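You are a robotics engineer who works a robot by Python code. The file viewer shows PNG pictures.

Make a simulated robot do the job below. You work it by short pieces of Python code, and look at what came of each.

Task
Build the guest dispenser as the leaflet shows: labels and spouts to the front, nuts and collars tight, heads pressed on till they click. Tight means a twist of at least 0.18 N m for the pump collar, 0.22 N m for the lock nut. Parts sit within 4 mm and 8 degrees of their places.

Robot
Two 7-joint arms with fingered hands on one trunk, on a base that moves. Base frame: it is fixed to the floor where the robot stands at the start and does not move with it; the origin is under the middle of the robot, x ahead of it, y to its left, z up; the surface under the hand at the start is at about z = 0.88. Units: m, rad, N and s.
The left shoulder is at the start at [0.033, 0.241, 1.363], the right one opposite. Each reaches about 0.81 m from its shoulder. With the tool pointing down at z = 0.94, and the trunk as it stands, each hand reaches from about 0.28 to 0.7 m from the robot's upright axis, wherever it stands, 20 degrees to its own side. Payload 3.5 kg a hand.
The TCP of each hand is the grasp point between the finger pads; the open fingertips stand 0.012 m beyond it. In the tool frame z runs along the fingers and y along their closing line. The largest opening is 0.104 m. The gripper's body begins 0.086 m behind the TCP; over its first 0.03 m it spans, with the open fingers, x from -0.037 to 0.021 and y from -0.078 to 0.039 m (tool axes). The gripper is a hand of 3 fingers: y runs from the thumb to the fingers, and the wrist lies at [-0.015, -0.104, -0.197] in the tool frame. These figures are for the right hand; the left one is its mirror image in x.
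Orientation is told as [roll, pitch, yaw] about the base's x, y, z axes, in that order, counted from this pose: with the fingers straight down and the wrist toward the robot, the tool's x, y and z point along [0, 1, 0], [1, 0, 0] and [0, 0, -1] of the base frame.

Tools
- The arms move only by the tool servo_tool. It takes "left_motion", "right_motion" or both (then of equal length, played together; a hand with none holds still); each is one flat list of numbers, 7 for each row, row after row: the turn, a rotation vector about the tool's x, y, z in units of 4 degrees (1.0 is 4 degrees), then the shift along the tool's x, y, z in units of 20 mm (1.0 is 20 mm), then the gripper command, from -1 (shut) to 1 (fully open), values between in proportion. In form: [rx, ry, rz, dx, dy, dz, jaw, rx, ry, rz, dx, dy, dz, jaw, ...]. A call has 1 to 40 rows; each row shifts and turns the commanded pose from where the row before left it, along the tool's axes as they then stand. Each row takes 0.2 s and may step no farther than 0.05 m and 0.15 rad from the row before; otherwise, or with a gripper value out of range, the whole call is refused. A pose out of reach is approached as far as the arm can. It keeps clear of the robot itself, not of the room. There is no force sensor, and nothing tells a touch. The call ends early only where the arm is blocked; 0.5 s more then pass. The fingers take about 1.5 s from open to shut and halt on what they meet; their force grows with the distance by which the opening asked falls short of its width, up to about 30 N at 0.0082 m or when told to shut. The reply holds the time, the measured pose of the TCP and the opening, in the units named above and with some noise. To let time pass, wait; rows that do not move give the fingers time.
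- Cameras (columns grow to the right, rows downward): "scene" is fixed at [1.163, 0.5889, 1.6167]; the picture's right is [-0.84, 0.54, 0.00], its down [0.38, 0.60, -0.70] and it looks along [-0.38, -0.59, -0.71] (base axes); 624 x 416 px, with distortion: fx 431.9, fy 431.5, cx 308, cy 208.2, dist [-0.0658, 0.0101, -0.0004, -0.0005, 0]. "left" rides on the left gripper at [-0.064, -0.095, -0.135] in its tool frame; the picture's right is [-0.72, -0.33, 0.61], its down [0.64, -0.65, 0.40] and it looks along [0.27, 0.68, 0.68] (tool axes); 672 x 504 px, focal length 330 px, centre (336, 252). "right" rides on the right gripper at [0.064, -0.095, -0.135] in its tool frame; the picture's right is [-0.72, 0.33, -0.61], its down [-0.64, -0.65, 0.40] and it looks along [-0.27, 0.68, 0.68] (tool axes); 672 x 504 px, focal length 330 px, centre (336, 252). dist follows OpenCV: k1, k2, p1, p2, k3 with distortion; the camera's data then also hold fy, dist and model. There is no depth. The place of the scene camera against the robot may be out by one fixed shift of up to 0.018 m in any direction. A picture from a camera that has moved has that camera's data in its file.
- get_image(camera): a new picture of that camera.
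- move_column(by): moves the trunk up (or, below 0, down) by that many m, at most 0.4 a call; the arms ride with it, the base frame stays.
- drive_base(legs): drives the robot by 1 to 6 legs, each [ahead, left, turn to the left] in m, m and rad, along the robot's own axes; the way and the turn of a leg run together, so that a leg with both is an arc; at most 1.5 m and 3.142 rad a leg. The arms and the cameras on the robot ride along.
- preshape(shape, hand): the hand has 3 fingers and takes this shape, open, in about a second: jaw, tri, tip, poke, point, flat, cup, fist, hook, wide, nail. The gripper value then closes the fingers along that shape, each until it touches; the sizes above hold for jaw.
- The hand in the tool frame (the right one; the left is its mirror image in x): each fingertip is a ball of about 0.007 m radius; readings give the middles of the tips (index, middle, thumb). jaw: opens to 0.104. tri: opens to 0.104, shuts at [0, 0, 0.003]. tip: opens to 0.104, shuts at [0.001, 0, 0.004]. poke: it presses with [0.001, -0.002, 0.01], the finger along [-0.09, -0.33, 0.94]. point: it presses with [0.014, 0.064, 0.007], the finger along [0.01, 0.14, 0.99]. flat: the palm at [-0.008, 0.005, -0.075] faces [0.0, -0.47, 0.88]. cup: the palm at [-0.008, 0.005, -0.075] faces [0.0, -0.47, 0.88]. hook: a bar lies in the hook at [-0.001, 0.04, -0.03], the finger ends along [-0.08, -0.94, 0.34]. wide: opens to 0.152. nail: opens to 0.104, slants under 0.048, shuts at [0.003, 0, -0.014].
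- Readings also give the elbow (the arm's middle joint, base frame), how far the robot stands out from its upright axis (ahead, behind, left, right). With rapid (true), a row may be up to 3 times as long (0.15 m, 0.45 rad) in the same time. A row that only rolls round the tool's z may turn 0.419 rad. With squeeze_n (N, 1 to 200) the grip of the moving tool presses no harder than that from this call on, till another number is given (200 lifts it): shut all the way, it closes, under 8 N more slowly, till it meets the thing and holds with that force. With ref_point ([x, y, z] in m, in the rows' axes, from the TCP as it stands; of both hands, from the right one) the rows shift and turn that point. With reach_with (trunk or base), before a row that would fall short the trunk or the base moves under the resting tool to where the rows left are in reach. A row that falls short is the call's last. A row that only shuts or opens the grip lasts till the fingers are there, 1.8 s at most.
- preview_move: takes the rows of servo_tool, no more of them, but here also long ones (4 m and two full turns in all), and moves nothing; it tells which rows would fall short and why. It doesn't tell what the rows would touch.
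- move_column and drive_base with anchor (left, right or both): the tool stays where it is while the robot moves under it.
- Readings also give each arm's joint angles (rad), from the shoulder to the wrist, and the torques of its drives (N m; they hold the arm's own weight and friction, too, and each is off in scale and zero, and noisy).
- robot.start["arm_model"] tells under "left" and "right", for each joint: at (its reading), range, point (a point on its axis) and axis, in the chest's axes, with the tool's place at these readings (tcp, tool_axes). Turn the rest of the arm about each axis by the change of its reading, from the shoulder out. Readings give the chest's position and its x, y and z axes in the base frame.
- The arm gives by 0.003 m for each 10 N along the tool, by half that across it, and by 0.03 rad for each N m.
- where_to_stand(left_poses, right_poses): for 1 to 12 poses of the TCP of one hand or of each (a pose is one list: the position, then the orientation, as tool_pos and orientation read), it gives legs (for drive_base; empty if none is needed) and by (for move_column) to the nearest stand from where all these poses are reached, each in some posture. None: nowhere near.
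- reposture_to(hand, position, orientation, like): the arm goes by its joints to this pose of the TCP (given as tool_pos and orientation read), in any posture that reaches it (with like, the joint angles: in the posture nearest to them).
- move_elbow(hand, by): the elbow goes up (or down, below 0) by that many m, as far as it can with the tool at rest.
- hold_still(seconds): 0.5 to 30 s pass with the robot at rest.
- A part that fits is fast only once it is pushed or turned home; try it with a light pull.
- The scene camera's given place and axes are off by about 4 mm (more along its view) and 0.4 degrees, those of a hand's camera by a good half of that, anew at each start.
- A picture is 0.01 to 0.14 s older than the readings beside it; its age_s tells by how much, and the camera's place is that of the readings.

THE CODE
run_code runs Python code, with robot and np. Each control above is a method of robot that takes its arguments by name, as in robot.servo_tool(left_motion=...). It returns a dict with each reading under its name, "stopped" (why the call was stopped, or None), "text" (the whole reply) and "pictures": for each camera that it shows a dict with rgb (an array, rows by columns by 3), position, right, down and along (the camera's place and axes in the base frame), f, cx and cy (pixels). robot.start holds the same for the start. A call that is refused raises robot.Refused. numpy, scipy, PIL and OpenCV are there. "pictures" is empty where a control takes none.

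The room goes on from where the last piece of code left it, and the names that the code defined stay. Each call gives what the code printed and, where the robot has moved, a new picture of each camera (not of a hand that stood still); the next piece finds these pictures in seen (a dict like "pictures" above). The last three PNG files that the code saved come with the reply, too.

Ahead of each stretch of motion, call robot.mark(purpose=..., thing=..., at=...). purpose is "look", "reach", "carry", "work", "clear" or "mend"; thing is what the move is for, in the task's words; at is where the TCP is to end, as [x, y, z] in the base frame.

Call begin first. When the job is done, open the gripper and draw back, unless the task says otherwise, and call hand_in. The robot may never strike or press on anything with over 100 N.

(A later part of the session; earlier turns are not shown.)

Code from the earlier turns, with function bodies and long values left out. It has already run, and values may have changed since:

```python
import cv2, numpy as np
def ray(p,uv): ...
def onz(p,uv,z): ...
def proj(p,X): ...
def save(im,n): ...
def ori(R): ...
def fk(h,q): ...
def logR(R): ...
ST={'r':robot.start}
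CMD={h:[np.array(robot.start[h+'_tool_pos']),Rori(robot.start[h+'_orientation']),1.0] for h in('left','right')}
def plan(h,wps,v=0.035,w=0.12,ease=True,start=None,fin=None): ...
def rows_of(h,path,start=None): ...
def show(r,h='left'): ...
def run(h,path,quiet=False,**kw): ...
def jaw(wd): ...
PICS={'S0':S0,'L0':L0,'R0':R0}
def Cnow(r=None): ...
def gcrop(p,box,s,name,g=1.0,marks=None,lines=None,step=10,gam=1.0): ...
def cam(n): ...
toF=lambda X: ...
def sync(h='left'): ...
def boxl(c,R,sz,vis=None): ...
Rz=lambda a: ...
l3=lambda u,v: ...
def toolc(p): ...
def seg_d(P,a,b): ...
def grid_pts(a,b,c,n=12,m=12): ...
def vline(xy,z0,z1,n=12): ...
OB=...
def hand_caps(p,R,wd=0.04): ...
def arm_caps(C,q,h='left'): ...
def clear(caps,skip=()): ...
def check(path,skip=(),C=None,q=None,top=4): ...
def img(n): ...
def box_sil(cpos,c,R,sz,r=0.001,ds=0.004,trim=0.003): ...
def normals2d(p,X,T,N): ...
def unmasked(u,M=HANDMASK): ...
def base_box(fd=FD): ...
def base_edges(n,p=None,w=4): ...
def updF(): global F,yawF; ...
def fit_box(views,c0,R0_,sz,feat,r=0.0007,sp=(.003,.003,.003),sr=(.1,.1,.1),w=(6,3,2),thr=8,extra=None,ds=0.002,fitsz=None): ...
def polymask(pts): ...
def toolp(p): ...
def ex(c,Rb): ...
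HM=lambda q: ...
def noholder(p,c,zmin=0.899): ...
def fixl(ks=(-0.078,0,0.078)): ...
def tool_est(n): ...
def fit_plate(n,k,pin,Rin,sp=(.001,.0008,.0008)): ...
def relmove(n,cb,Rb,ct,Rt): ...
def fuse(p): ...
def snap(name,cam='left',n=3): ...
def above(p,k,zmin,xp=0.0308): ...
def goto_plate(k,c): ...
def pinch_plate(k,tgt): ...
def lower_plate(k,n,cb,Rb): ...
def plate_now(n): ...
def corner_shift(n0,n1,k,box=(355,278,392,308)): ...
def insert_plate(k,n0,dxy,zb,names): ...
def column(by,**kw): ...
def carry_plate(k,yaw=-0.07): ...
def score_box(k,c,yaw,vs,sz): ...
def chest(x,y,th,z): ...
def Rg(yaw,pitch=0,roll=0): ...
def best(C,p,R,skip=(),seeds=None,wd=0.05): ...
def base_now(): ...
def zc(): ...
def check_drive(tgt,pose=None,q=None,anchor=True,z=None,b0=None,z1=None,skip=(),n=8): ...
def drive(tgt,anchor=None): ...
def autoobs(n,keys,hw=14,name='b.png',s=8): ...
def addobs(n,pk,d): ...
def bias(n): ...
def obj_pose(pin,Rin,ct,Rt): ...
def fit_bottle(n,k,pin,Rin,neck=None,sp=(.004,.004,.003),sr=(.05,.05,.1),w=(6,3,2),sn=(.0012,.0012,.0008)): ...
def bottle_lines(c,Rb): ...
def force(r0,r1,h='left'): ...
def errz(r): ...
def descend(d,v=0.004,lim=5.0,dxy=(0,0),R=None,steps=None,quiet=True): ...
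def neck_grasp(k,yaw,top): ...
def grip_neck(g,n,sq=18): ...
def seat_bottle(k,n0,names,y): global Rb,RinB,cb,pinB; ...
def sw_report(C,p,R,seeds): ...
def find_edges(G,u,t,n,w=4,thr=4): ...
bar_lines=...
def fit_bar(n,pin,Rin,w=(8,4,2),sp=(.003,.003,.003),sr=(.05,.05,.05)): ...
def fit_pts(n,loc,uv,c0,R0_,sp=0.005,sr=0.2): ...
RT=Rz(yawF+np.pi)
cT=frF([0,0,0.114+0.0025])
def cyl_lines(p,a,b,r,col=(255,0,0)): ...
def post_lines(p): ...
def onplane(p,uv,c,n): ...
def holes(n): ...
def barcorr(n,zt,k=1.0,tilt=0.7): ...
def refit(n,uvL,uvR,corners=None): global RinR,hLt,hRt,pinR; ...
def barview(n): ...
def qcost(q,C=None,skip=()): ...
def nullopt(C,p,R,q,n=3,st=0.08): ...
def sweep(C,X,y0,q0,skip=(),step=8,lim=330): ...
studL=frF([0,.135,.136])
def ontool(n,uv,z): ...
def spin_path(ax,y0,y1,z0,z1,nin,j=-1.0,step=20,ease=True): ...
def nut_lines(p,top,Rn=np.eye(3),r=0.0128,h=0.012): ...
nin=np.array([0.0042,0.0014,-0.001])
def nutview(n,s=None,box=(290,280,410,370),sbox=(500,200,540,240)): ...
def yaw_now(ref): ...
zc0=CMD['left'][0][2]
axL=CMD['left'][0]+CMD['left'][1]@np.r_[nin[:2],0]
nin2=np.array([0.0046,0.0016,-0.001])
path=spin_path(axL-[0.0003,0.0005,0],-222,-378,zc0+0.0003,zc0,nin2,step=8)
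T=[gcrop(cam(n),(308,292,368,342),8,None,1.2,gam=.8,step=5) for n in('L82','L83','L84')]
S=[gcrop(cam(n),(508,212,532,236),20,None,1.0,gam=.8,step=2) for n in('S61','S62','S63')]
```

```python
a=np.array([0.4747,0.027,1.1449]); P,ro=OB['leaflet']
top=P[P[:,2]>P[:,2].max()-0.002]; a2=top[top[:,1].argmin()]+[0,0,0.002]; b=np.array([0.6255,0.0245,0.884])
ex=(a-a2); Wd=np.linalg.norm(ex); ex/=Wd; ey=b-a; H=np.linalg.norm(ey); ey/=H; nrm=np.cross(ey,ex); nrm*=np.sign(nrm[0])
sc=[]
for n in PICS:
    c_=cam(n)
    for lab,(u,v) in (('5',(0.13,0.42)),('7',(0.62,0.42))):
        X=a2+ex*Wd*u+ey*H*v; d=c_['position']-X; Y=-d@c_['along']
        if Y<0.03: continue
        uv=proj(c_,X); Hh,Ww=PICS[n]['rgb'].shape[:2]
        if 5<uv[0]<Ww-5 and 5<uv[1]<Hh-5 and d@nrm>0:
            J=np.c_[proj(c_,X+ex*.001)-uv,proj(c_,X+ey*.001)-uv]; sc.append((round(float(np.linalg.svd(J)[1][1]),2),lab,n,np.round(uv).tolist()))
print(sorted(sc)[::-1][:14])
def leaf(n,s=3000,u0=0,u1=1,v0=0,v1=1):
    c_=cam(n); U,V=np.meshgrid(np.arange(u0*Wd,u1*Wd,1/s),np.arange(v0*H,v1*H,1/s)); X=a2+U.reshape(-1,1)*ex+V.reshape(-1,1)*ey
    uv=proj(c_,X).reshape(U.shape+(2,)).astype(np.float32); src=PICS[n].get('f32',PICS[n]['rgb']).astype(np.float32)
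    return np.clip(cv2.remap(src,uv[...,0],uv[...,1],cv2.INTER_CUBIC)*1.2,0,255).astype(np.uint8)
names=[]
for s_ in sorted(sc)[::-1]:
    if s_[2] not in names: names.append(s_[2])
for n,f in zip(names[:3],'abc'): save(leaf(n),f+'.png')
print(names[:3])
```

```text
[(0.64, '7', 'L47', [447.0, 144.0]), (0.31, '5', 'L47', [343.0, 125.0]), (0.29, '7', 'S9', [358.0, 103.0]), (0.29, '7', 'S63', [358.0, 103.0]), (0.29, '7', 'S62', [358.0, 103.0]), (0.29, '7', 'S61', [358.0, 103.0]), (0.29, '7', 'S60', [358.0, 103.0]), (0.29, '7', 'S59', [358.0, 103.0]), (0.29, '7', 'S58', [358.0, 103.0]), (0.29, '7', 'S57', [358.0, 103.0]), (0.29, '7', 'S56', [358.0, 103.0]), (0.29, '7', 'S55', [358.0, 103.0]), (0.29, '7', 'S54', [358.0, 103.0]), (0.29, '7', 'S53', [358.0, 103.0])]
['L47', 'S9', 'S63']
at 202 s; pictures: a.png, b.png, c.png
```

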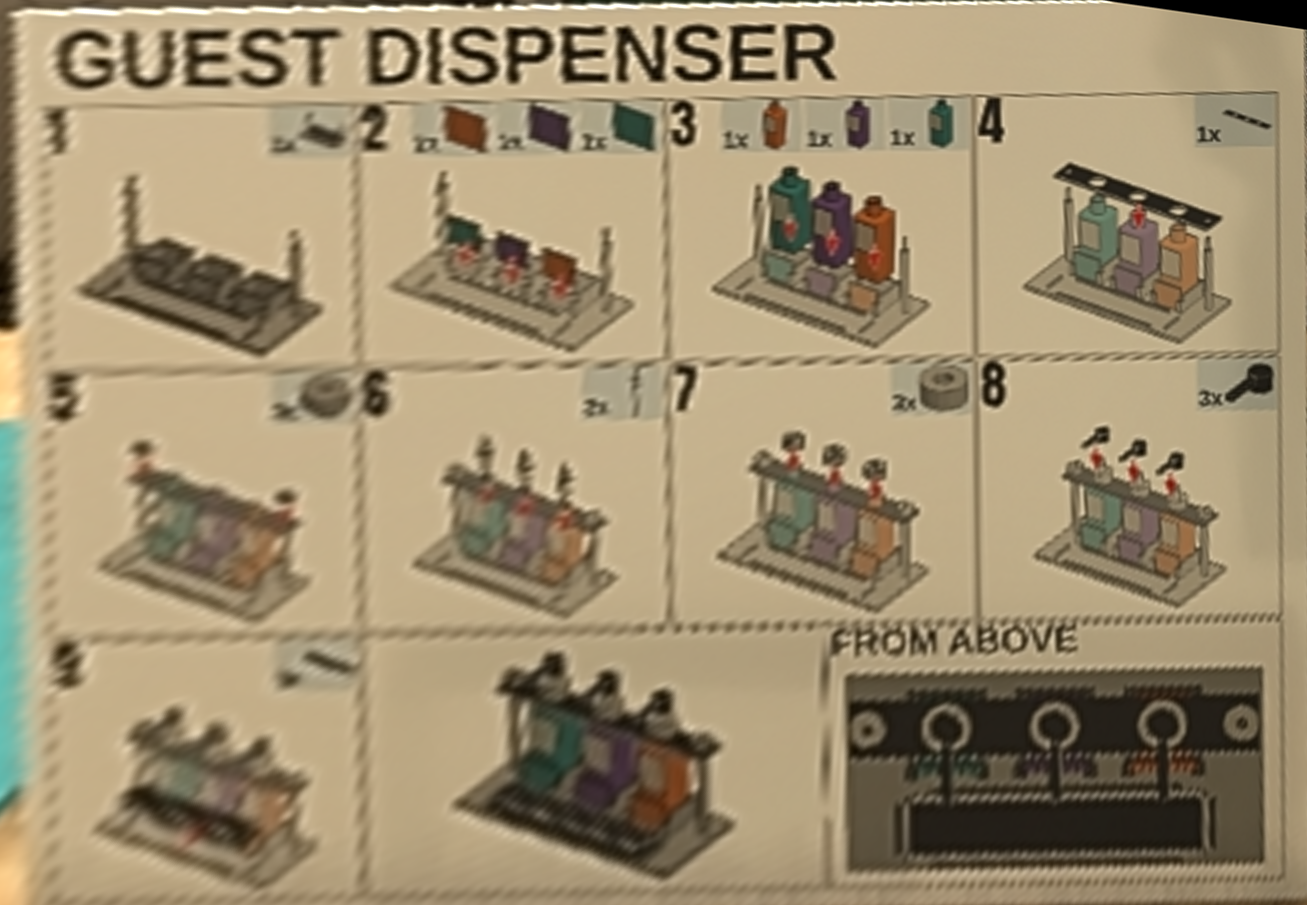

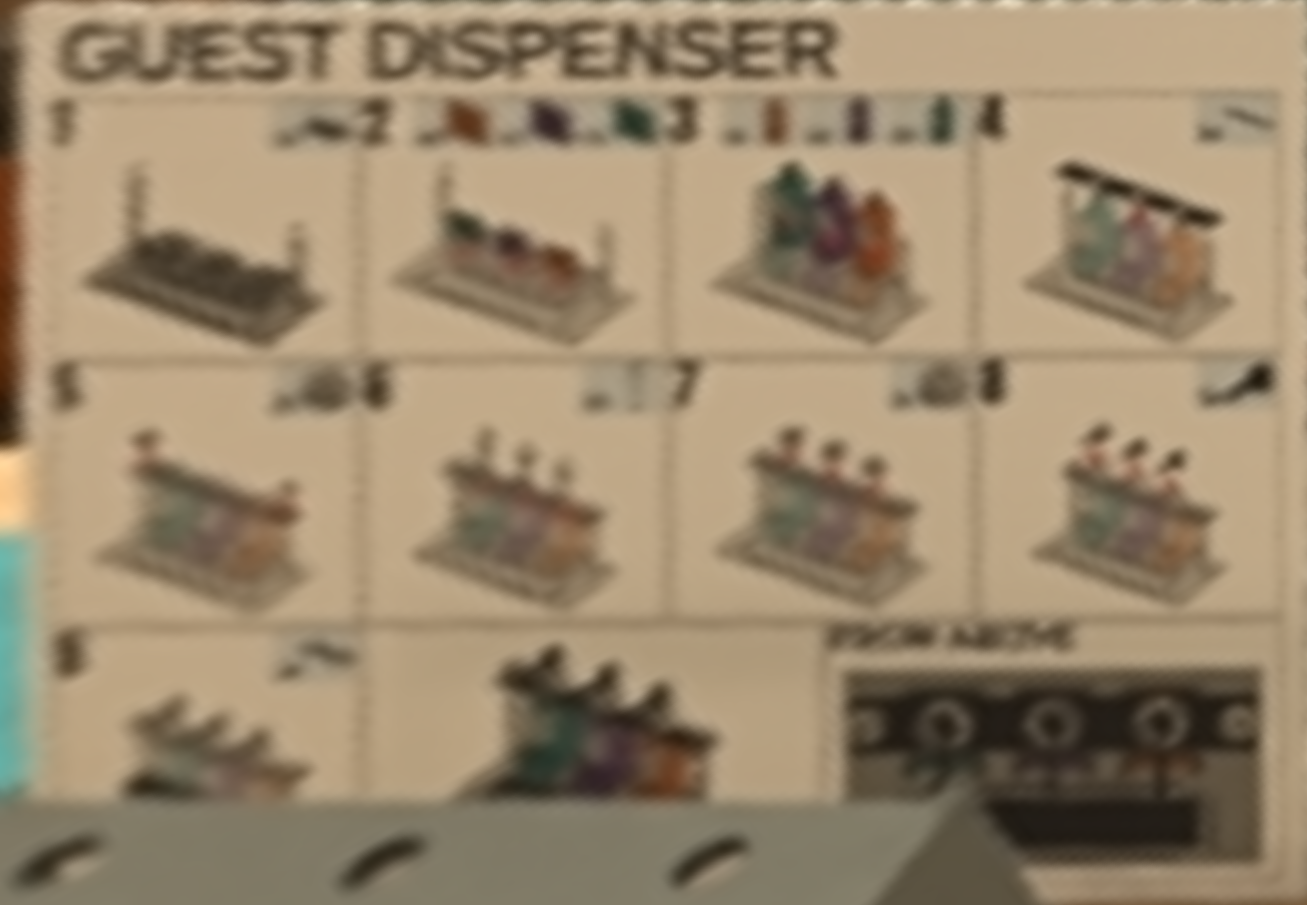

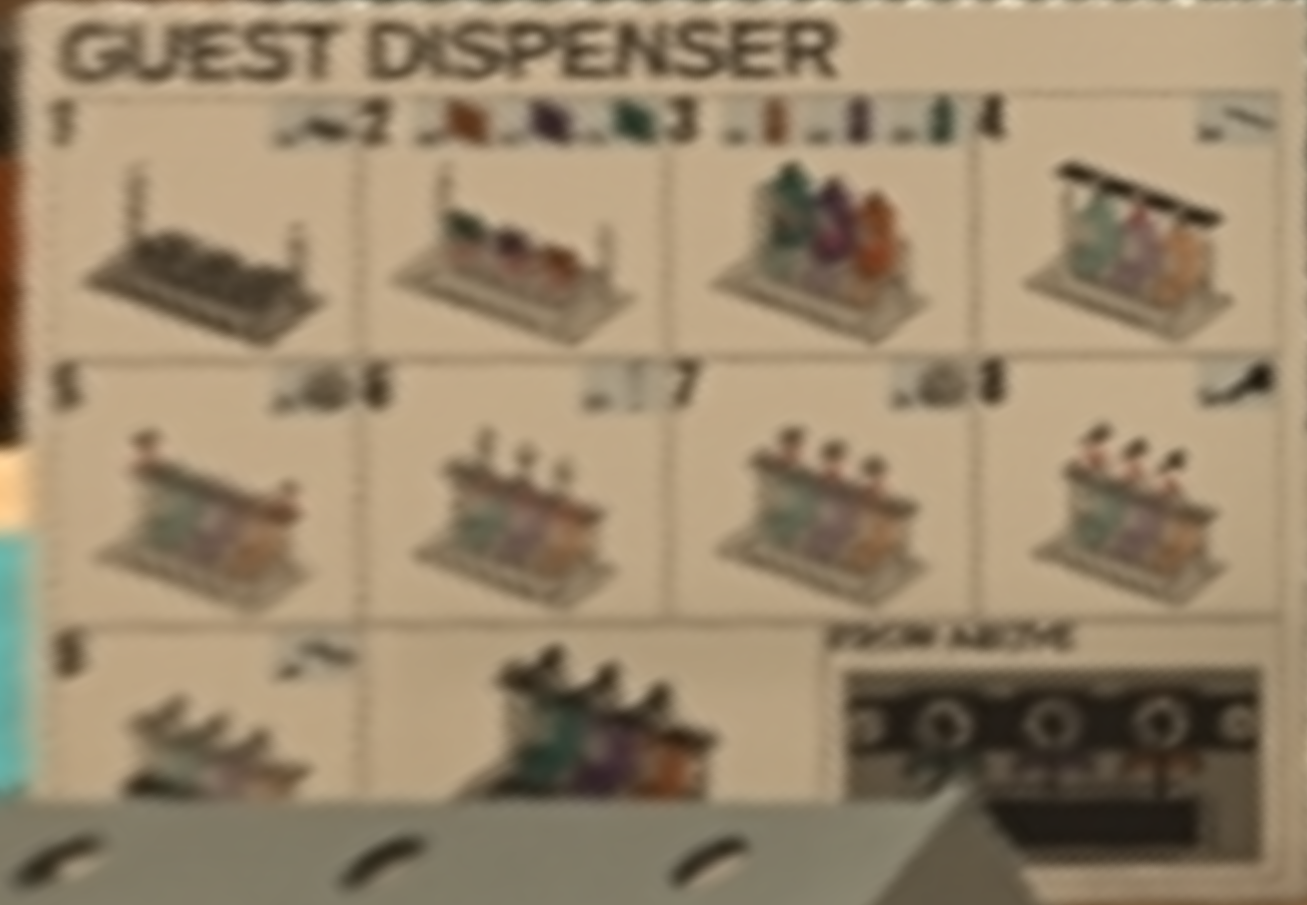

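```python
r0=ST['r']; p0,R0_,_=CMD['left']
r1=run('left',plan('left',[(p0+[0,0,0.0065],None)],v=0.003,ease=False))
print('force change',force(r0,r1))
nutview('L85','S64')
```

```text
t 203.0 stop: None | left [0.5151 0.3474 1.0236] [-0.003  0.004 -0.317] w 0.0178 | err mm [ 0.1  0.3 -1.2] mrad [-2.  5. -3.]
   q [-0.031, 0.864, -1.972, 1.824, -0.305, -1.682, -3.016] tau [-4.86, 6.37, -3.59, 4.51, 0.41, -1.56, 0.03] el [0.6211, 0.287, 1.3842] chest [0.1683, 0.2768, 1.5999]
force change [ -0.1   0.8 -13.1]
nut top in F [-0.0007  0.1345  0.136 ] tips [[-0.0046, 0.0134, 0.0036], [0.0114, 0.0164, 0.003], [0.0, -0.0147, 0.0023]]
at 203 s; pictures: scene, a.png
```

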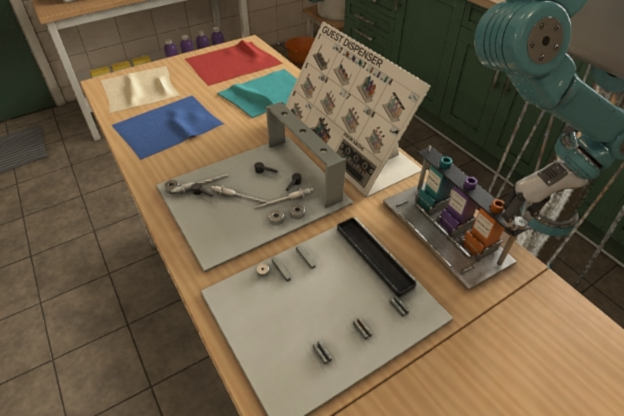

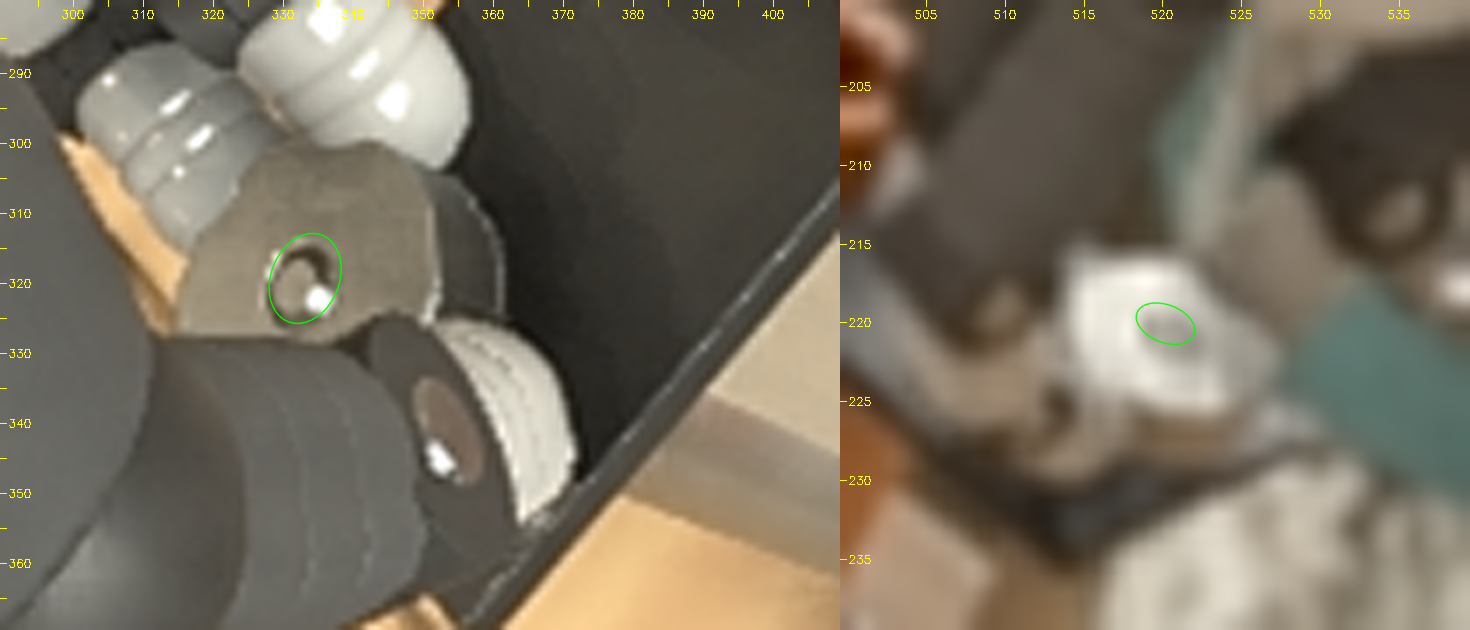

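```python
def run_ref(path,ref,quiet=False,**kw):
    p,R,_=CMD['left']; rows=[]; ref=np.array(ref,float)
    for q,Q,j in path:
        rv=logR(R.T@Q)/np.radians(4); sh=R.T@((q+Q@ref)-(p+R@ref))/0.02
        rv[abs(rv)<1e-7]=0; sh[abs(sh)<1e-7]=0
        rows+=list(rv)+list(sh)+[float(j)]; p,R=q,Q
    r=robot.servo_tool(left_motion=[float(x) for x in rows],ref_point=[float(x) for x in ref],**kw); ST['r']=r; CMD['left']=[p.copy(),R.copy(),path[-1][2]]
    if not quiet or r['stopped']: show(r)
    if r['stopped'] or 'short' in r['text']: print(r['text'])
    return r
def at_axis(ax,y,z,nin,j): R=Rg(np.radians(y)); return (np.r_[ax[:2],z]-R@np.r_[nin[:2],0],R,j)
nin=np.array([0.0042,0.0012,-0.001]); ref=np.r_[nin[:2],0]; axL=studL.copy()
JO=jaw(0.034); z1=1.0212
p0,R0_,_=CMD['left']
path=[at_axis(axL,-378,p0[2]-0.0015,nin,-1.0),at_axis(axL,-378,p0[2]-0.0015,nin,JO),at_axis(axL,-378,z1,nin,JO)]+spin_path(axL,-378,-84,z1,z1,nin,j=JO,step=14)
run_ref(path,ref)
nutview('L86','S65')
```

```text
t 208.4 stop: None | left [0.5164 0.3568 1.0214] [ 0.    -0.004 -2.572] w 0.0341 | err mm [2.4 4.6 0.2] mrad [   -4.     2. -1106.]
   q [-1.162, 0.883, -0.264, 1.553, 2.871, -0.426, -2.944] tau [-6.48, 2.51, 0.44, 1.04, -0.01, -0.61, 0.09] el [0.6347, 0.4346, 1.4957] chest [0.1677, 0.2788, 1.5992]
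time_s: 208.4
left_tool_pos: [0.5164, 0.3568, 1.0214]
left_orientation: [0.0, -0.004, -2.572]
left_grip_width: 0.0341
left_shape: jaw
left_fingertips: [[-0.0056, 0.0242, 0.0048], [0.0103, 0.024, 0.0039], [-0.0001, -0.025, 0.003]]
left_joint angles: [-1.162, 0.883, -0.264, 1.553, 2.871, -0.426, -2.944]
left_joint torques: [-6.48, 2.51, 0.44, 1.04, -0.01, -0.61, 0.09]
left_elbow: [0.6347, 0.4346, 1.4957]
left hand out of reach, approached as far as the arm can: row 21 (row 21: joint 1, 5 at its end (1 is at the shoulder); short by 0.002 m and 0.227 rad)
right_tool_pos: [-0.1845, -0.188, 1.4342]
right_orientation: [-0.006, -0.419, -1.8]
right_grip_width: 0.1038
right_shape: jaw
right_fingertips: [[0.0051, 0.0595, 0.0032], [-0.0114, 0.0593, 0.0041], [0.0005, -0.0586, 0.0019]]
right_joint angles: [0.298, 0.435, 0.15, 2.334, 0.201, -1.613, 0.309]
right_joint torques: [9.02, 4.85, 1.1, 2.95, -0.09, 0.86, -0.06]
right_elbow: [-0.2012, 0.1464, 1.3484]
left joints allow a turn about the tool's z of: [4.538, 0.0]
trunk travel left (down, up): [-0.693, 0.061]
robot x, y, heading: [0.1671, 0.2763, -1.554]
stands out: [0.526, 0.24, 0.539, 0.437]
chest position: [0.1677, 0.2788, 1.5992]
chest axes: [[0.0165, -0.9999, -0.0008], [0.9999, 0.0165, 0.0001], [-0.0001, -0.0008, 1.0]]
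nut top in F [-0.0001  0.1358  0.1336] tips [[-0.0056, 0.0242, 0.0048], [0.0103, 0.024, 0.0039], [-0.0001, -0.025, 0.003]]
at 208 s; pictures: scene, left, a.png
```

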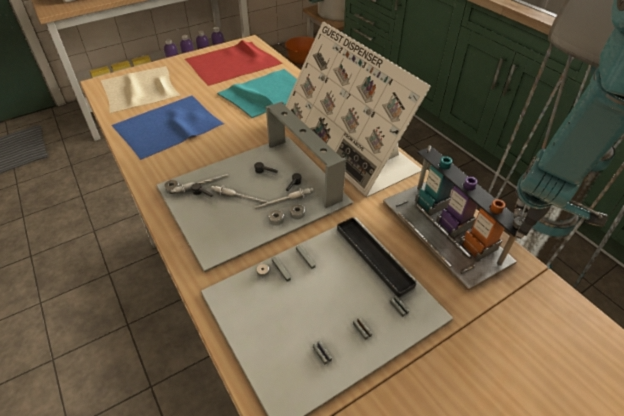

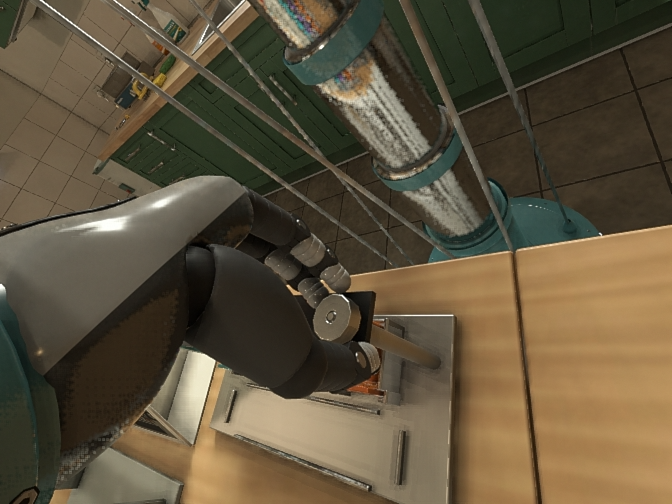

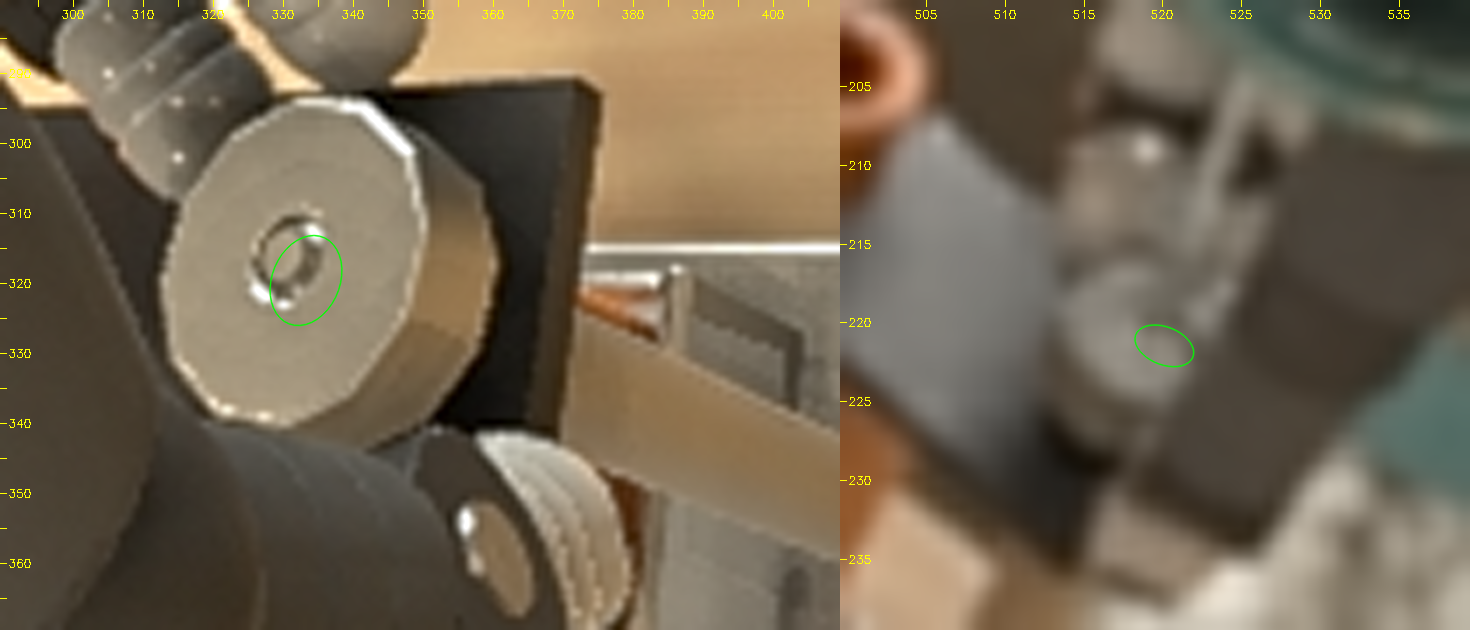

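```python
sync(); CMD['left'][2]=JO
c_=cam('L86')
def on_axis(n,uv,ax):
    c_=cam(n); v=ray(c_,uv); o=c_['position']; s=((ax[:2]-o[:2])@v[:2])/(v[:2]@v[:2]); return o+s*v
top=on_axis('L86',[330.7,316.7],studL); print(toF(top))
def gon(c,r,a,n=12): t=a+np.linspace(0,2*np.pi,n+1); return c+r*np.c_[np.cos(t),np.sin(t),0*t]
uvs=np.array([[338.3,293.6],[348,301],[350.3,312],[348.3,324],[320.3,338],[312.6,320]])
Q=onz(c_,uvs,top[2])-top; print(np.linalg.norm(Q,axis=1),np.degrees(np.arctan2(Q[:,1],Q[:,0]))%30)
a0=np.radians(np.median(np.degrees(np.arctan2(Q[:,1],Q[:,0]))%30))
gcrop(c_,(300,280,400,360),12,'a.png',1.4,gam=.7,step=5,lines=[gon(top,.013,a0),(gon(top-[0,0,.010],.013,a0),(255,0,0))]+[(l,(0,255,255)) for l in bar_lines(cT,RT)])
gcrop(c_,(300,280,400,360),12,'b.png',1.4,gam=.7,step=5)
```

```text
[-0.0012  0.1354  0.1354]
[0.0131 0.013  0.0129 0.0131 0.0124 0.0129] [15.221   6.1416  7.0214  9.3364  4.4206  4.3362]
at 208 s; pictures: a.png, b.png
```

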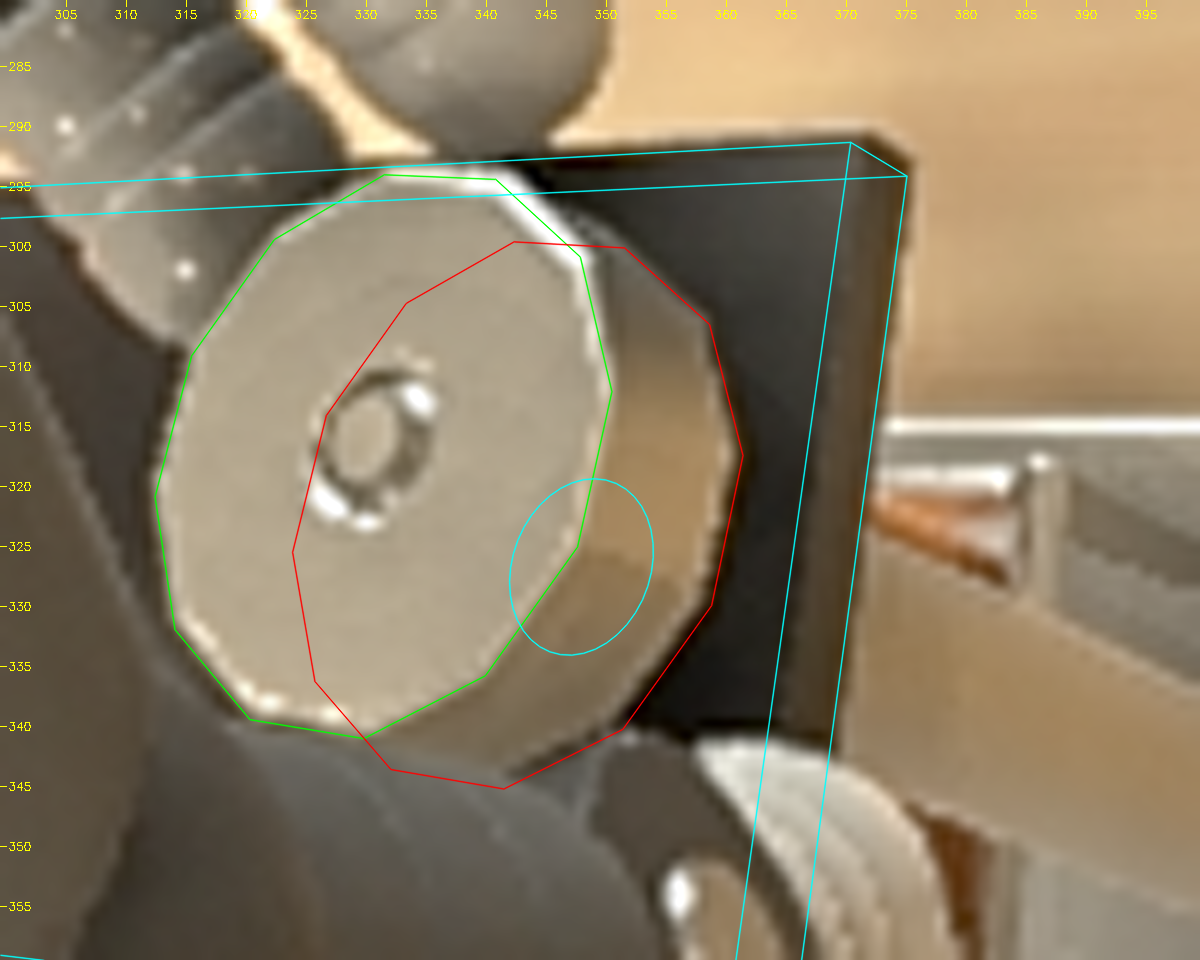

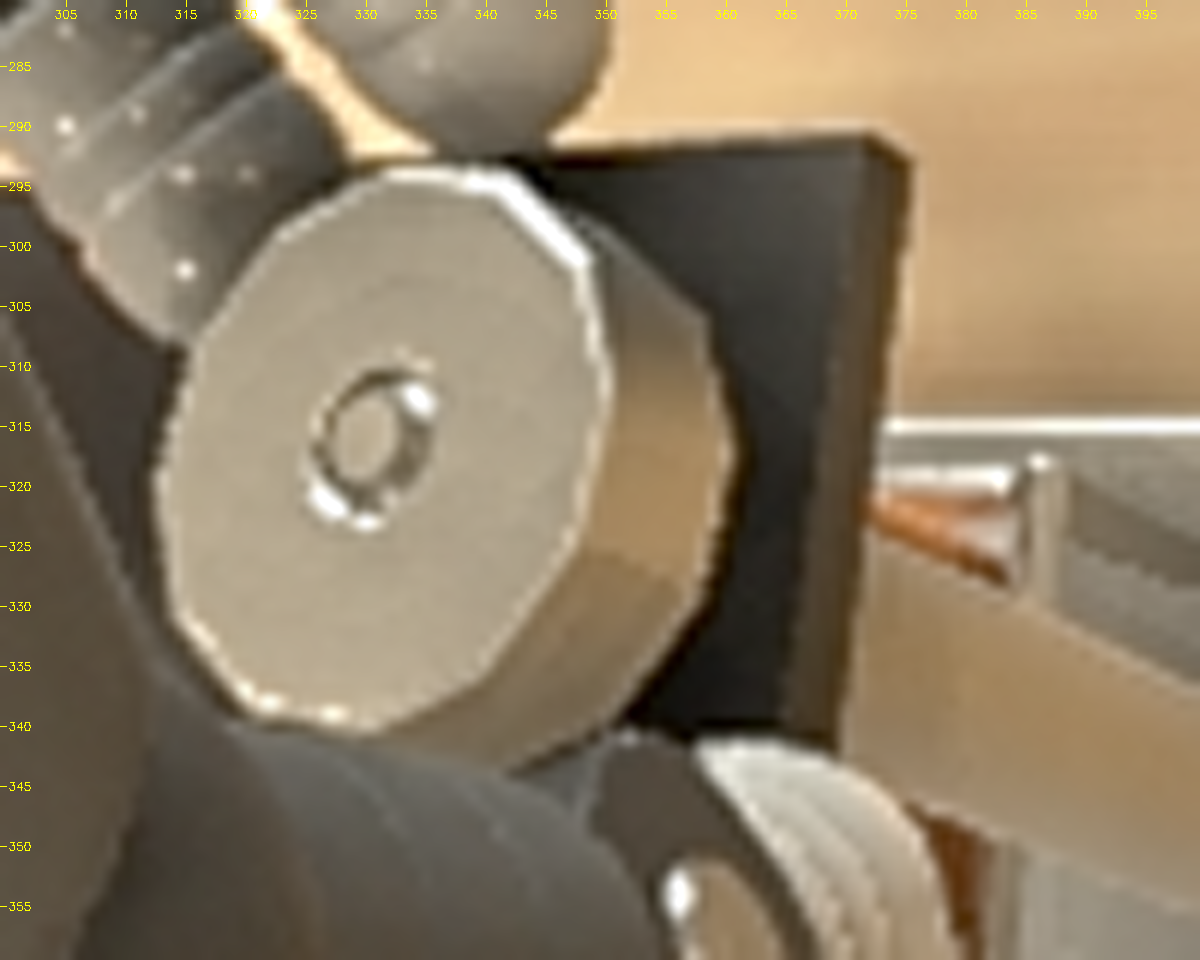

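```python
def nut_fit(n,uvc,corners,ax):
    top=on_axis(n,uvc,ax); c_=cam(n); Q=onz(c_,np.array(corners),top[2])-top; t,R=toolp(c_)
    print(n,'top',toF(top),'in tool',R.T@(top-t),'r',np.round(np.linalg.norm(Q,axis=1)*1e3,1),'angle mod 30',np.round(np.degrees(np.arctan2(Q[:,1],Q[:,0]))%30,1),'yaw',np.round(np.degrees(ori(R)[2]),1))
nut_fit('L82',[332.8,319],[[352.4,308.5],[352.2,321],[347.5,300]],studL)
nut_fit('L83',[330.7,318.6],[[349,309],[349,321],[343.5,299.5]],studL)
nut_fit('L84',[331,319.4],[[349.3,307],[350.6,319.5],[348.5,326]],studL)
nut_fit('L86',[330.7,316.7],[[348,301],[350.3,312],[348.3,324]],studL)
y0=yaw_now(-147); print(y0)
z1=CMD['left'][0][2]
path=[at_axis(axL+[-0.001,0,0],y0,z1,nin,JO),at_axis(axL+[-0.001,0,0],y0,z1,nin,-1.0),at_axis(axL+[-0.001,0,0],y0,z1-0.002,nin,-1.0)]+spin_path(axL+[-0.001,0,0],y0,y0-235,z1-0.002,z1-0.002,nin,step=8)
print(robot.preview_move(left_motion=rows_of('left',path))['text'],len(path))
```

```text
L82 top [-0.0005  0.1345  0.1348] in tool [ 0.0045  0.0019 -0.0006] r [13.3 13.2 13.1] angle mod 30 [26.7 27.5 24.4] yaw -81.6
L83 top [0.     0.1355 0.1358] in tool [ 0.0045  0.0015 -0.0027] r [12.4 12.6 12.3] angle mod 30 [5.7 6.1 9. ] yaw 138.3
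L84 top [0.0001 0.1348 0.1359] in tool [ 0.0047  0.0012 -0.0023] r [12.8 13.  12.8] angle mod 30 [ 6.5  5.4 20.2] yaw -18.0
L86 top [-0.0012  0.1354  0.1354] in tool [ 0.004   0.0023 -0.0028] r [13.  12.9 13.1] angle mod 30 [6.1 7.  9.3] yaw -147.3
-147.36474490764772
every row is in reach
left fingertips at the last pose, as now bent (base frame): [[0.535, 0.332, 1.015], [0.542, 0.347, 1.015], [0.492, 0.356, 1.016]] 34
at 208 s; pictures: scene
```

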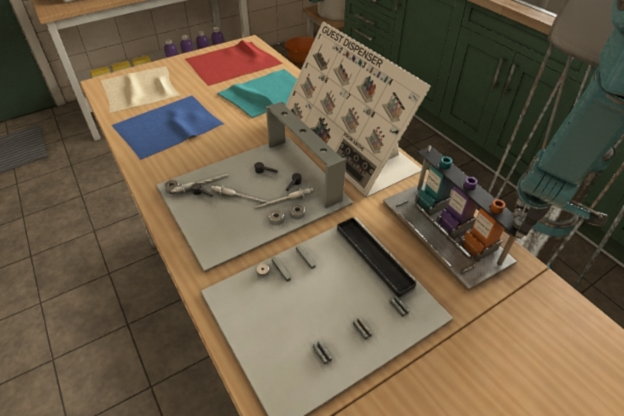

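```python
ax=axL+[-0.001,0,0]
path=[at_axis(ax,y0,z1,nin,JO),at_axis(ax,y0,z1,nin,-1.0)]
rA=run_ref(path,ref,squeeze_n=24); snap('L87')
path=[at_axis(ax,y0,z1-0.0015,nin,-1.0)]+spin_path(ax,y0,y0-75,z1-0.0015,z1-0.0015,nin,step=8)
rB=run_ref(path,ref); snap('L88'); print(rA['left_fingertips'],rB['left_fingertips']); print(rB['text'].split('\n')[7:9])
T=[gcrop(cam(n),(305,285,370,345),10,None,1.2,gam=.8,step=5) for n in('L87','L88')]; save(np.hstack(T),'a.png')
```

```text
t 210.0 stop: None | left [0.516  0.3565 1.0209] [-0.003  0.004 -2.574] w 0.0169 | err mm [-0.   0.9 -0.5] mrad [ 5. -2. -2.]
   q [-1.161, 0.888, -0.269, 1.562, 2.868, -0.41, -2.936] tau [-5.73, 2.83, 1.19, 1.83, 0.26, -0.78, 0.07] el [0.6353, 0.4351, 1.4939] chest [0.1679, 0.2788, 1.5993]
t 212.8 stop: None | left [0.5227 0.3547 1.0199] [-0.001 -0.006  2.403] w 0.0153 | err mm [1.7 1.  0. ] mrad [5. 4. 1.]
   q [-0.592, 1.183, -0.833, 1.717, 1.496, -0.639, -2.335] tau [0.52, 5.35, 1.71, 2.51, 0.33, 0.72, -0.2] el [0.6814, 0.3257, 1.4797] chest [0.1679, 0.279, 1.5994]
[[-0.0081, 0.0132, 0.0027], [0.0105, 0.0176, 0.0042], [-0.001, -0.0161, 0.0025]] [[-0.0062, 0.0127, 0.0039], [0.0113, 0.0156, 0.0041], [-0.0001, -0.0139, 0.0019]]
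['left_joint torques: [0.52, 5.35, 1.71, 2.51, 0.33, 0.72, -0.2]', 'left_elbow: [0.6814, 0.3257, 1.4797]']
at 213 s; pictures: scene, left, a.png
```

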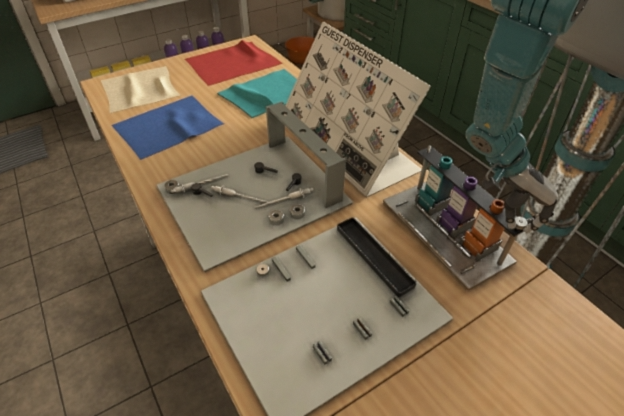

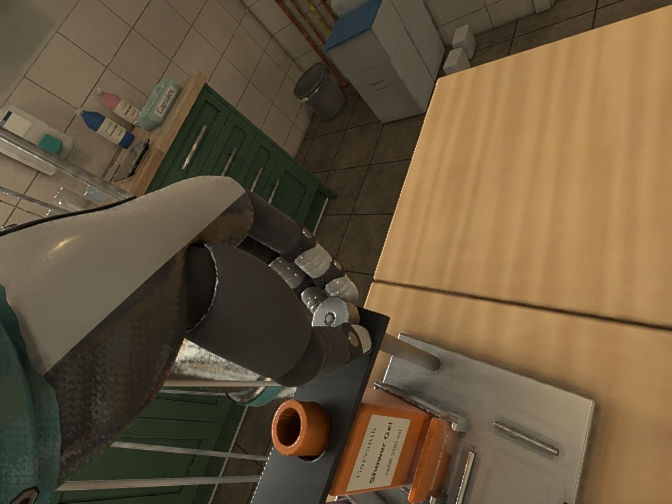

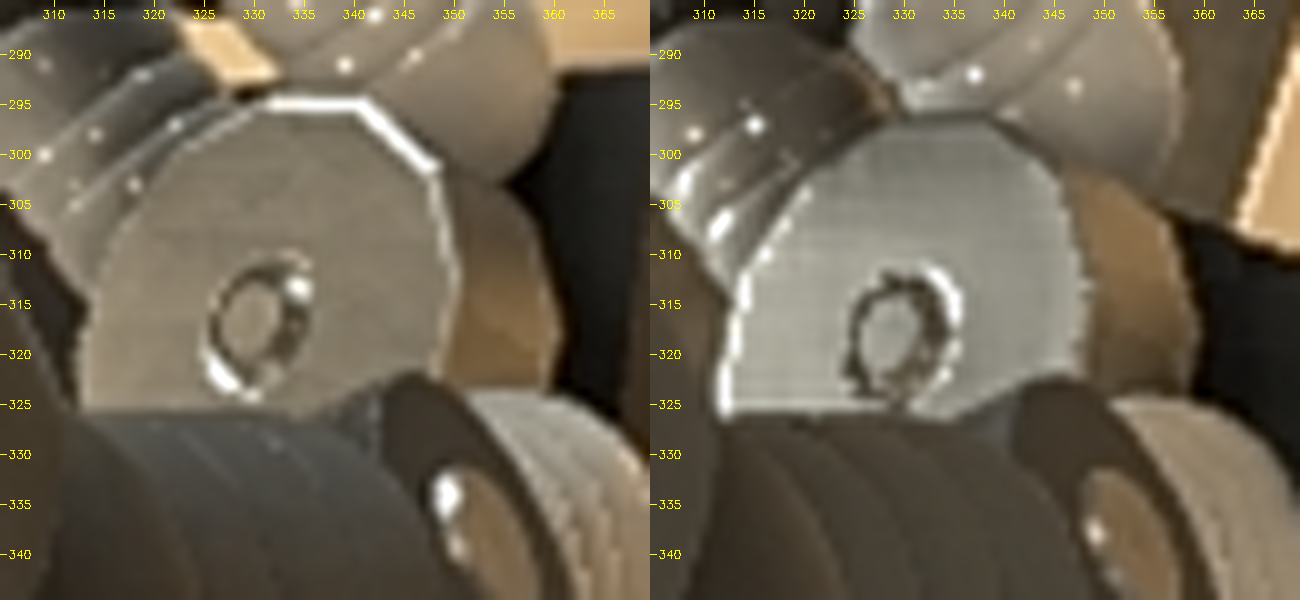

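```python
def wrench(r0,r1,ref=ref):
    """change of the load that the hand puts on the thing (force, moment at ref; base axes), from r0 to r1"""
    q=np.array(r1['left_joint angles']); t,R,P,A=fk('left',q); X=t+R@ref; J=np.c_[np.cross(A,X-P),A]; C=Cnow(r1)
    d=np.array(r1['left_joint torques'])-np.array(r0['left_joint torques']); w=1/np.array([.5,.5,.35,.3,.2,.12,.06]); pr=1/np.array([10,10,10,.12,.12,1.0])
    H=(J*w[:,None]).T@(J*w[:,None])+np.diag(pr**2); x=np.linalg.solve(H,(J*w[:,None]).T@(d*w)); sd=np.sqrt(np.diag(np.linalg.inv(H)))
    print('  F',np.round(C[1]@x[:3],1),'M',np.round(C[1]@x[3:],2),'sd Mz',round(sd[5],2),'dq7',round(d[6],2))
y1=y0-75; ax2=axL+[-0.0015,-0.0003,0]
path=spin_path(ax2,y1,y1-158,z1-0.002,z1-0.002,nin,step=8)
print(robot.preview_move(left_motion=rows_of('left',path))['text'])
rC=run_ref(path,ref); snap('L89'); print(rC['left_fingertips'])
gcrop(cam('L89'),(305,285,370,345),12,'a.png',1.3,gam=.8,step=5)
```

```text
every row is in reach
left fingertips at the last pose, as now bent (base frame): [[0.525, 0.336, 1.015], [0.534, 0.351, 1.015], [0.501, 0.351, 1.017]]
t 217.3 stop: None | left [0.5138 0.3449 1.0197] [-0.003 -0.001 -0.354] w 0.0152 | err mm [-0.4 -2.7  0.3] mrad [-3.  0.  1.]
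   q [0.009, 0.843, -2.037, 1.803, -0.298, -1.686, -3.005] tau [-1.88, 5.12, -1.78, 2.27, -0.06, -0.71, 0.0] el [0.6136, 0.2764, 1.3776] chest [0.1669, 0.2774, 1.5983]
[[-0.0062, 0.0126, 0.0032], [0.0117, 0.0169, 0.0028], [0.0002, -0.0135, 0.0023]]
at 217 s; pictures: scene, left, a.png
```

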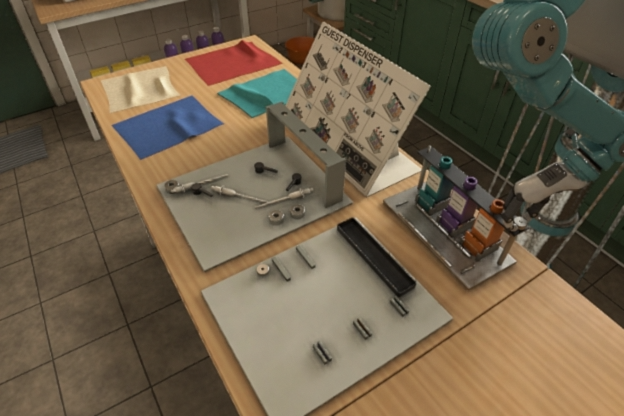

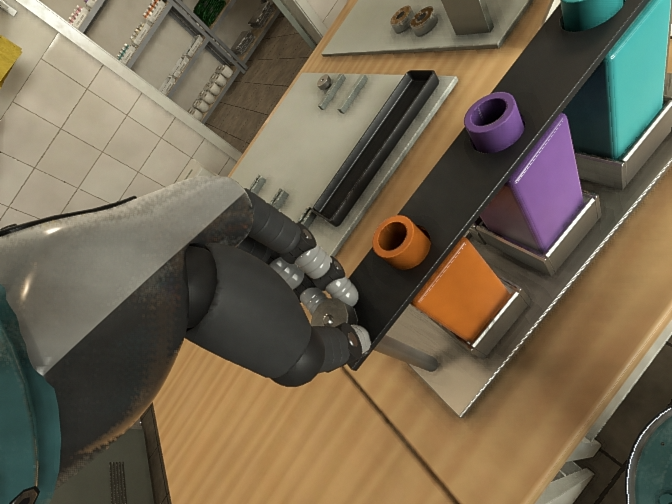

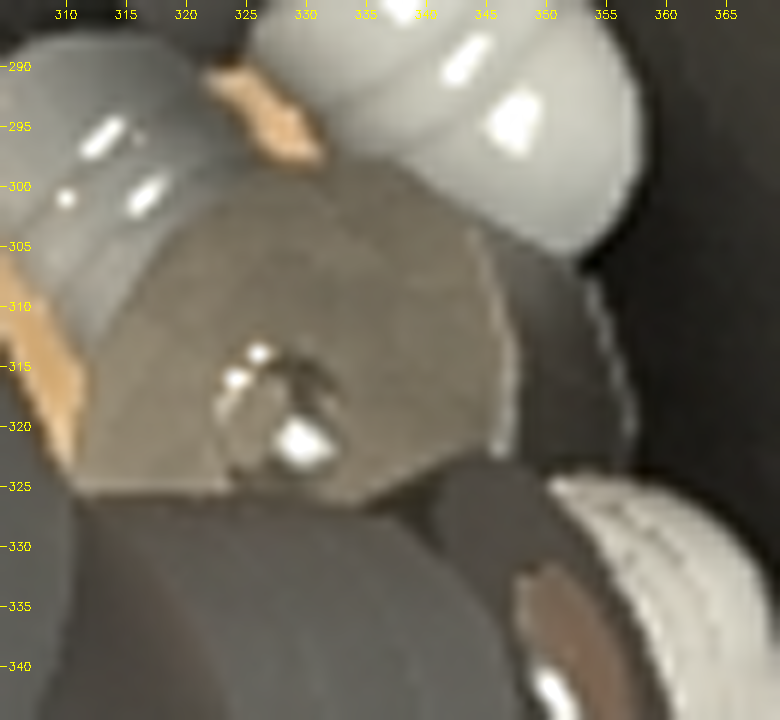

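```python
y2=y1-158; z2=1.0198
rD=run_ref([at_axis(ax2,y2,z1-0.002,nin,JO)],ref); wrench(rD,rC)
path=[at_axis(axL,y2,z2,nin,JO)]+spin_path(axL,y2,-160,z2,z2,nin,j=JO,step=14)
tx=robot.preview_move(left_motion=rows_of('left',path))['text']; print(tx)
if 'every row' in tx:
    run_ref(path,ref); snap('L90'); gcrop(cam('L90'),(300,280,400,360),12,'a.png',1.3,gam=.8,step=5)
```

```text
t 218.8 stop: None | left [0.5143 0.345  1.0197] [-0.002 -0.001 -0.355] w 0.0363 | err mm [ 0.1 -2.6  0.3] mrad [-2. -0.  0.]
   q [0.009, 0.843, -2.037, 1.803, -0.297, -1.686, -3.007] tau [-2.38, 4.91, -1.68, 2.72, 0.0, -0.41, 0.09] el [0.6136, 0.2764, 1.3776] chest [0.1672, 0.2776, 1.5983]
  F [ 0.9 -0.6  0.3] M [-0.01 -0.02 -0.14] sd Mz 0.1 dq7 -0.09
every row is in reach
left fingertips at the last pose, as now bent (base frame): [[0.493, 0.351, 1.016], [0.5, 0.336, 1.015], [0.542, 0.363, 1.016]]
t 223.1 stop: None | left [0.5188 0.3552 1.0197] [-0.005  0.002 -2.793] w 0.0347 | err mm [ 0.8 -0.6 -0.1] mrad [ 5. -0. -0.]
   q [-1.124, 0.908, -0.244, 1.562, 2.477, -0.463, -2.714] tau [-5.44, 2.86, 0.19, 1.21, 0.06, -0.4, 0.03] el [0.6377, 0.4268, 1.4922] chest [0.1673, 0.2766, 1.5997]
at 223 s; pictures: scene, left, a.png
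```

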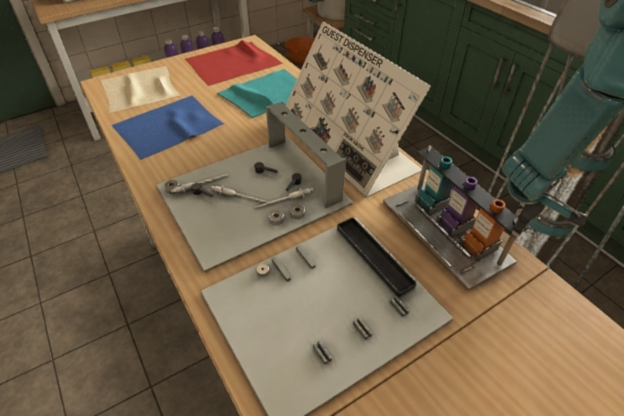

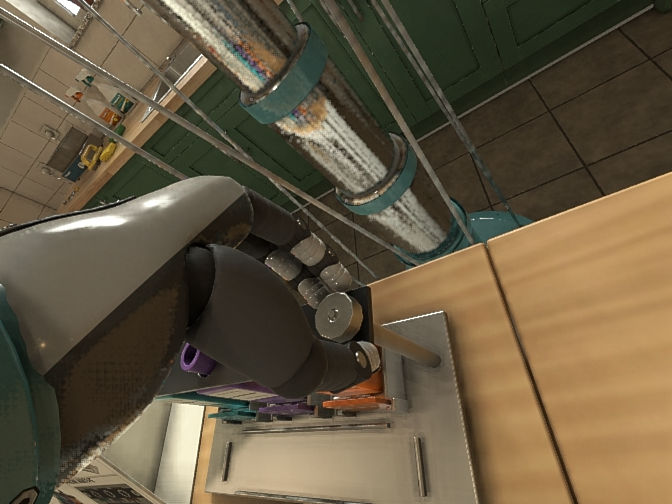

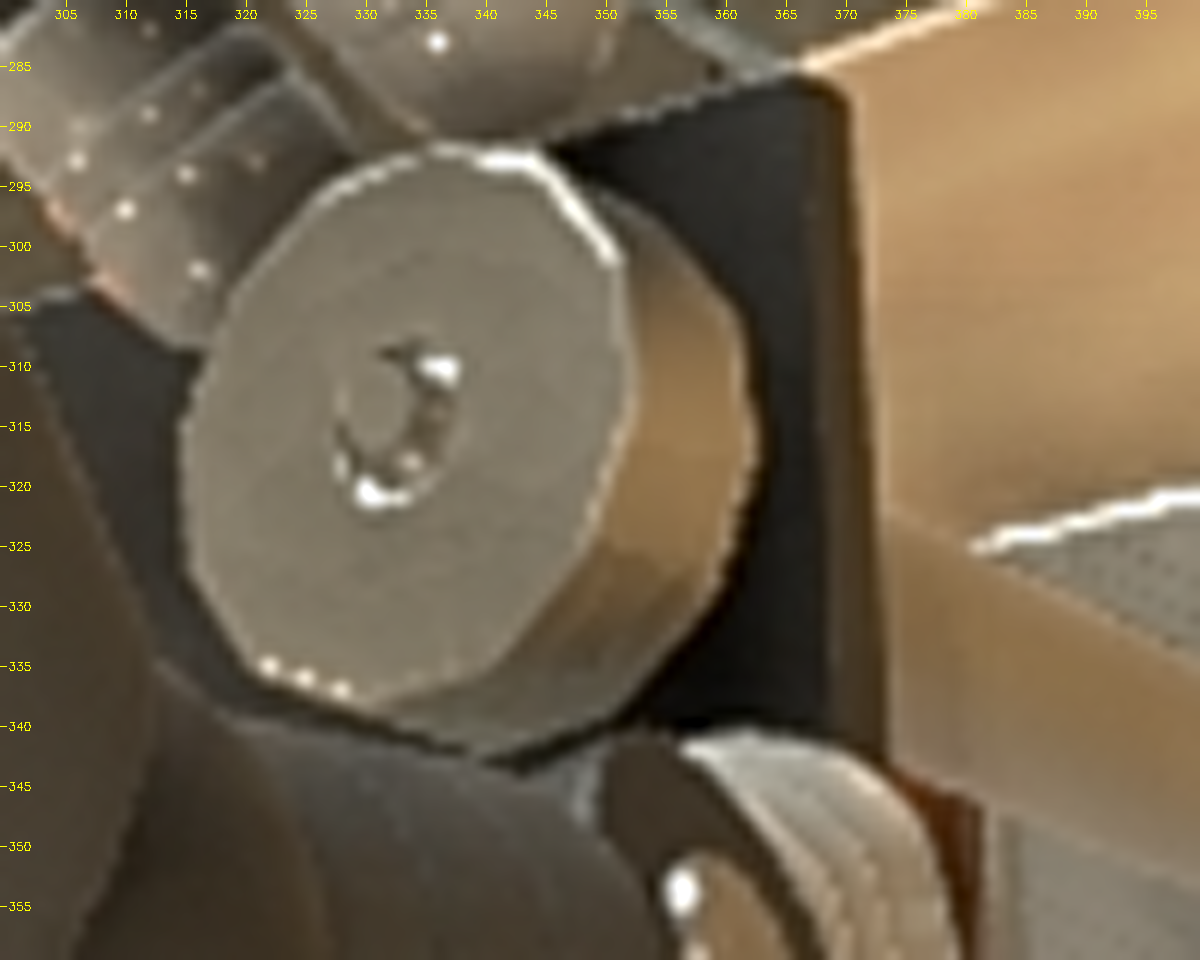

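```python
nut_fit('L90',[333.2,314.8],[[343.7,292.5],[350.7,301],[352.5,313],[349,325],[340.5,334.5],[330,338.5]],studL)
ax=axL+[-0.0005,0.0005,0]; z3=1.0195
path=[at_axis(ax,-160,z3,nin,JO),at_axis(ax,-160,z3,nin,-1.0),at_axis(ax,-160,z3-0.0015,nin,-1.0)]+spin_path(ax,-160,-265,z3-0.0015,z3-0.0015,nin,step=8)
rA=run_ref(path,ref,squeeze_n=17); snap('L91'); print(rA['left_fingertips'])
gcrop(cam('L91'),(305,285,370,345),12,'a.png',1.3,gam=.8,step=5)
```

```text
L90 top [-0.0011  0.1357  0.1335] in tool [ 0.0026  0.0028 -0.002 ] r [13.2 12.6 12.7 12.8 12.5 12.6] angle mod 30 [22.9 19.1 17.5 18.8 18.2 16.4] yaw -160.0
t 227.8 stop: None | left [0.5228 0.3504 1.0202] [-0.001 -0.007  1.662] w 0.0175 | err mm [ 0.7 -0.7  2.2] mrad [ 7. -0.  4.]
   q [-0.424, 1.08, -0.958, 1.838, 0.885, -1.093, -2.363] tau [0.09, 6.46, 1.08, 1.37, -0.4, 0.16, -0.06] el [0.6629, 0.3171, 1.4468] chest [0.1671, 0.2792, 1.5986]
[[-0.0055, 0.014, 0.0038], [0.0112, 0.0164, 0.004], [0.0004, -0.0162, 0.0024]]
at 228 s; pictures: scene, left, a.png
```

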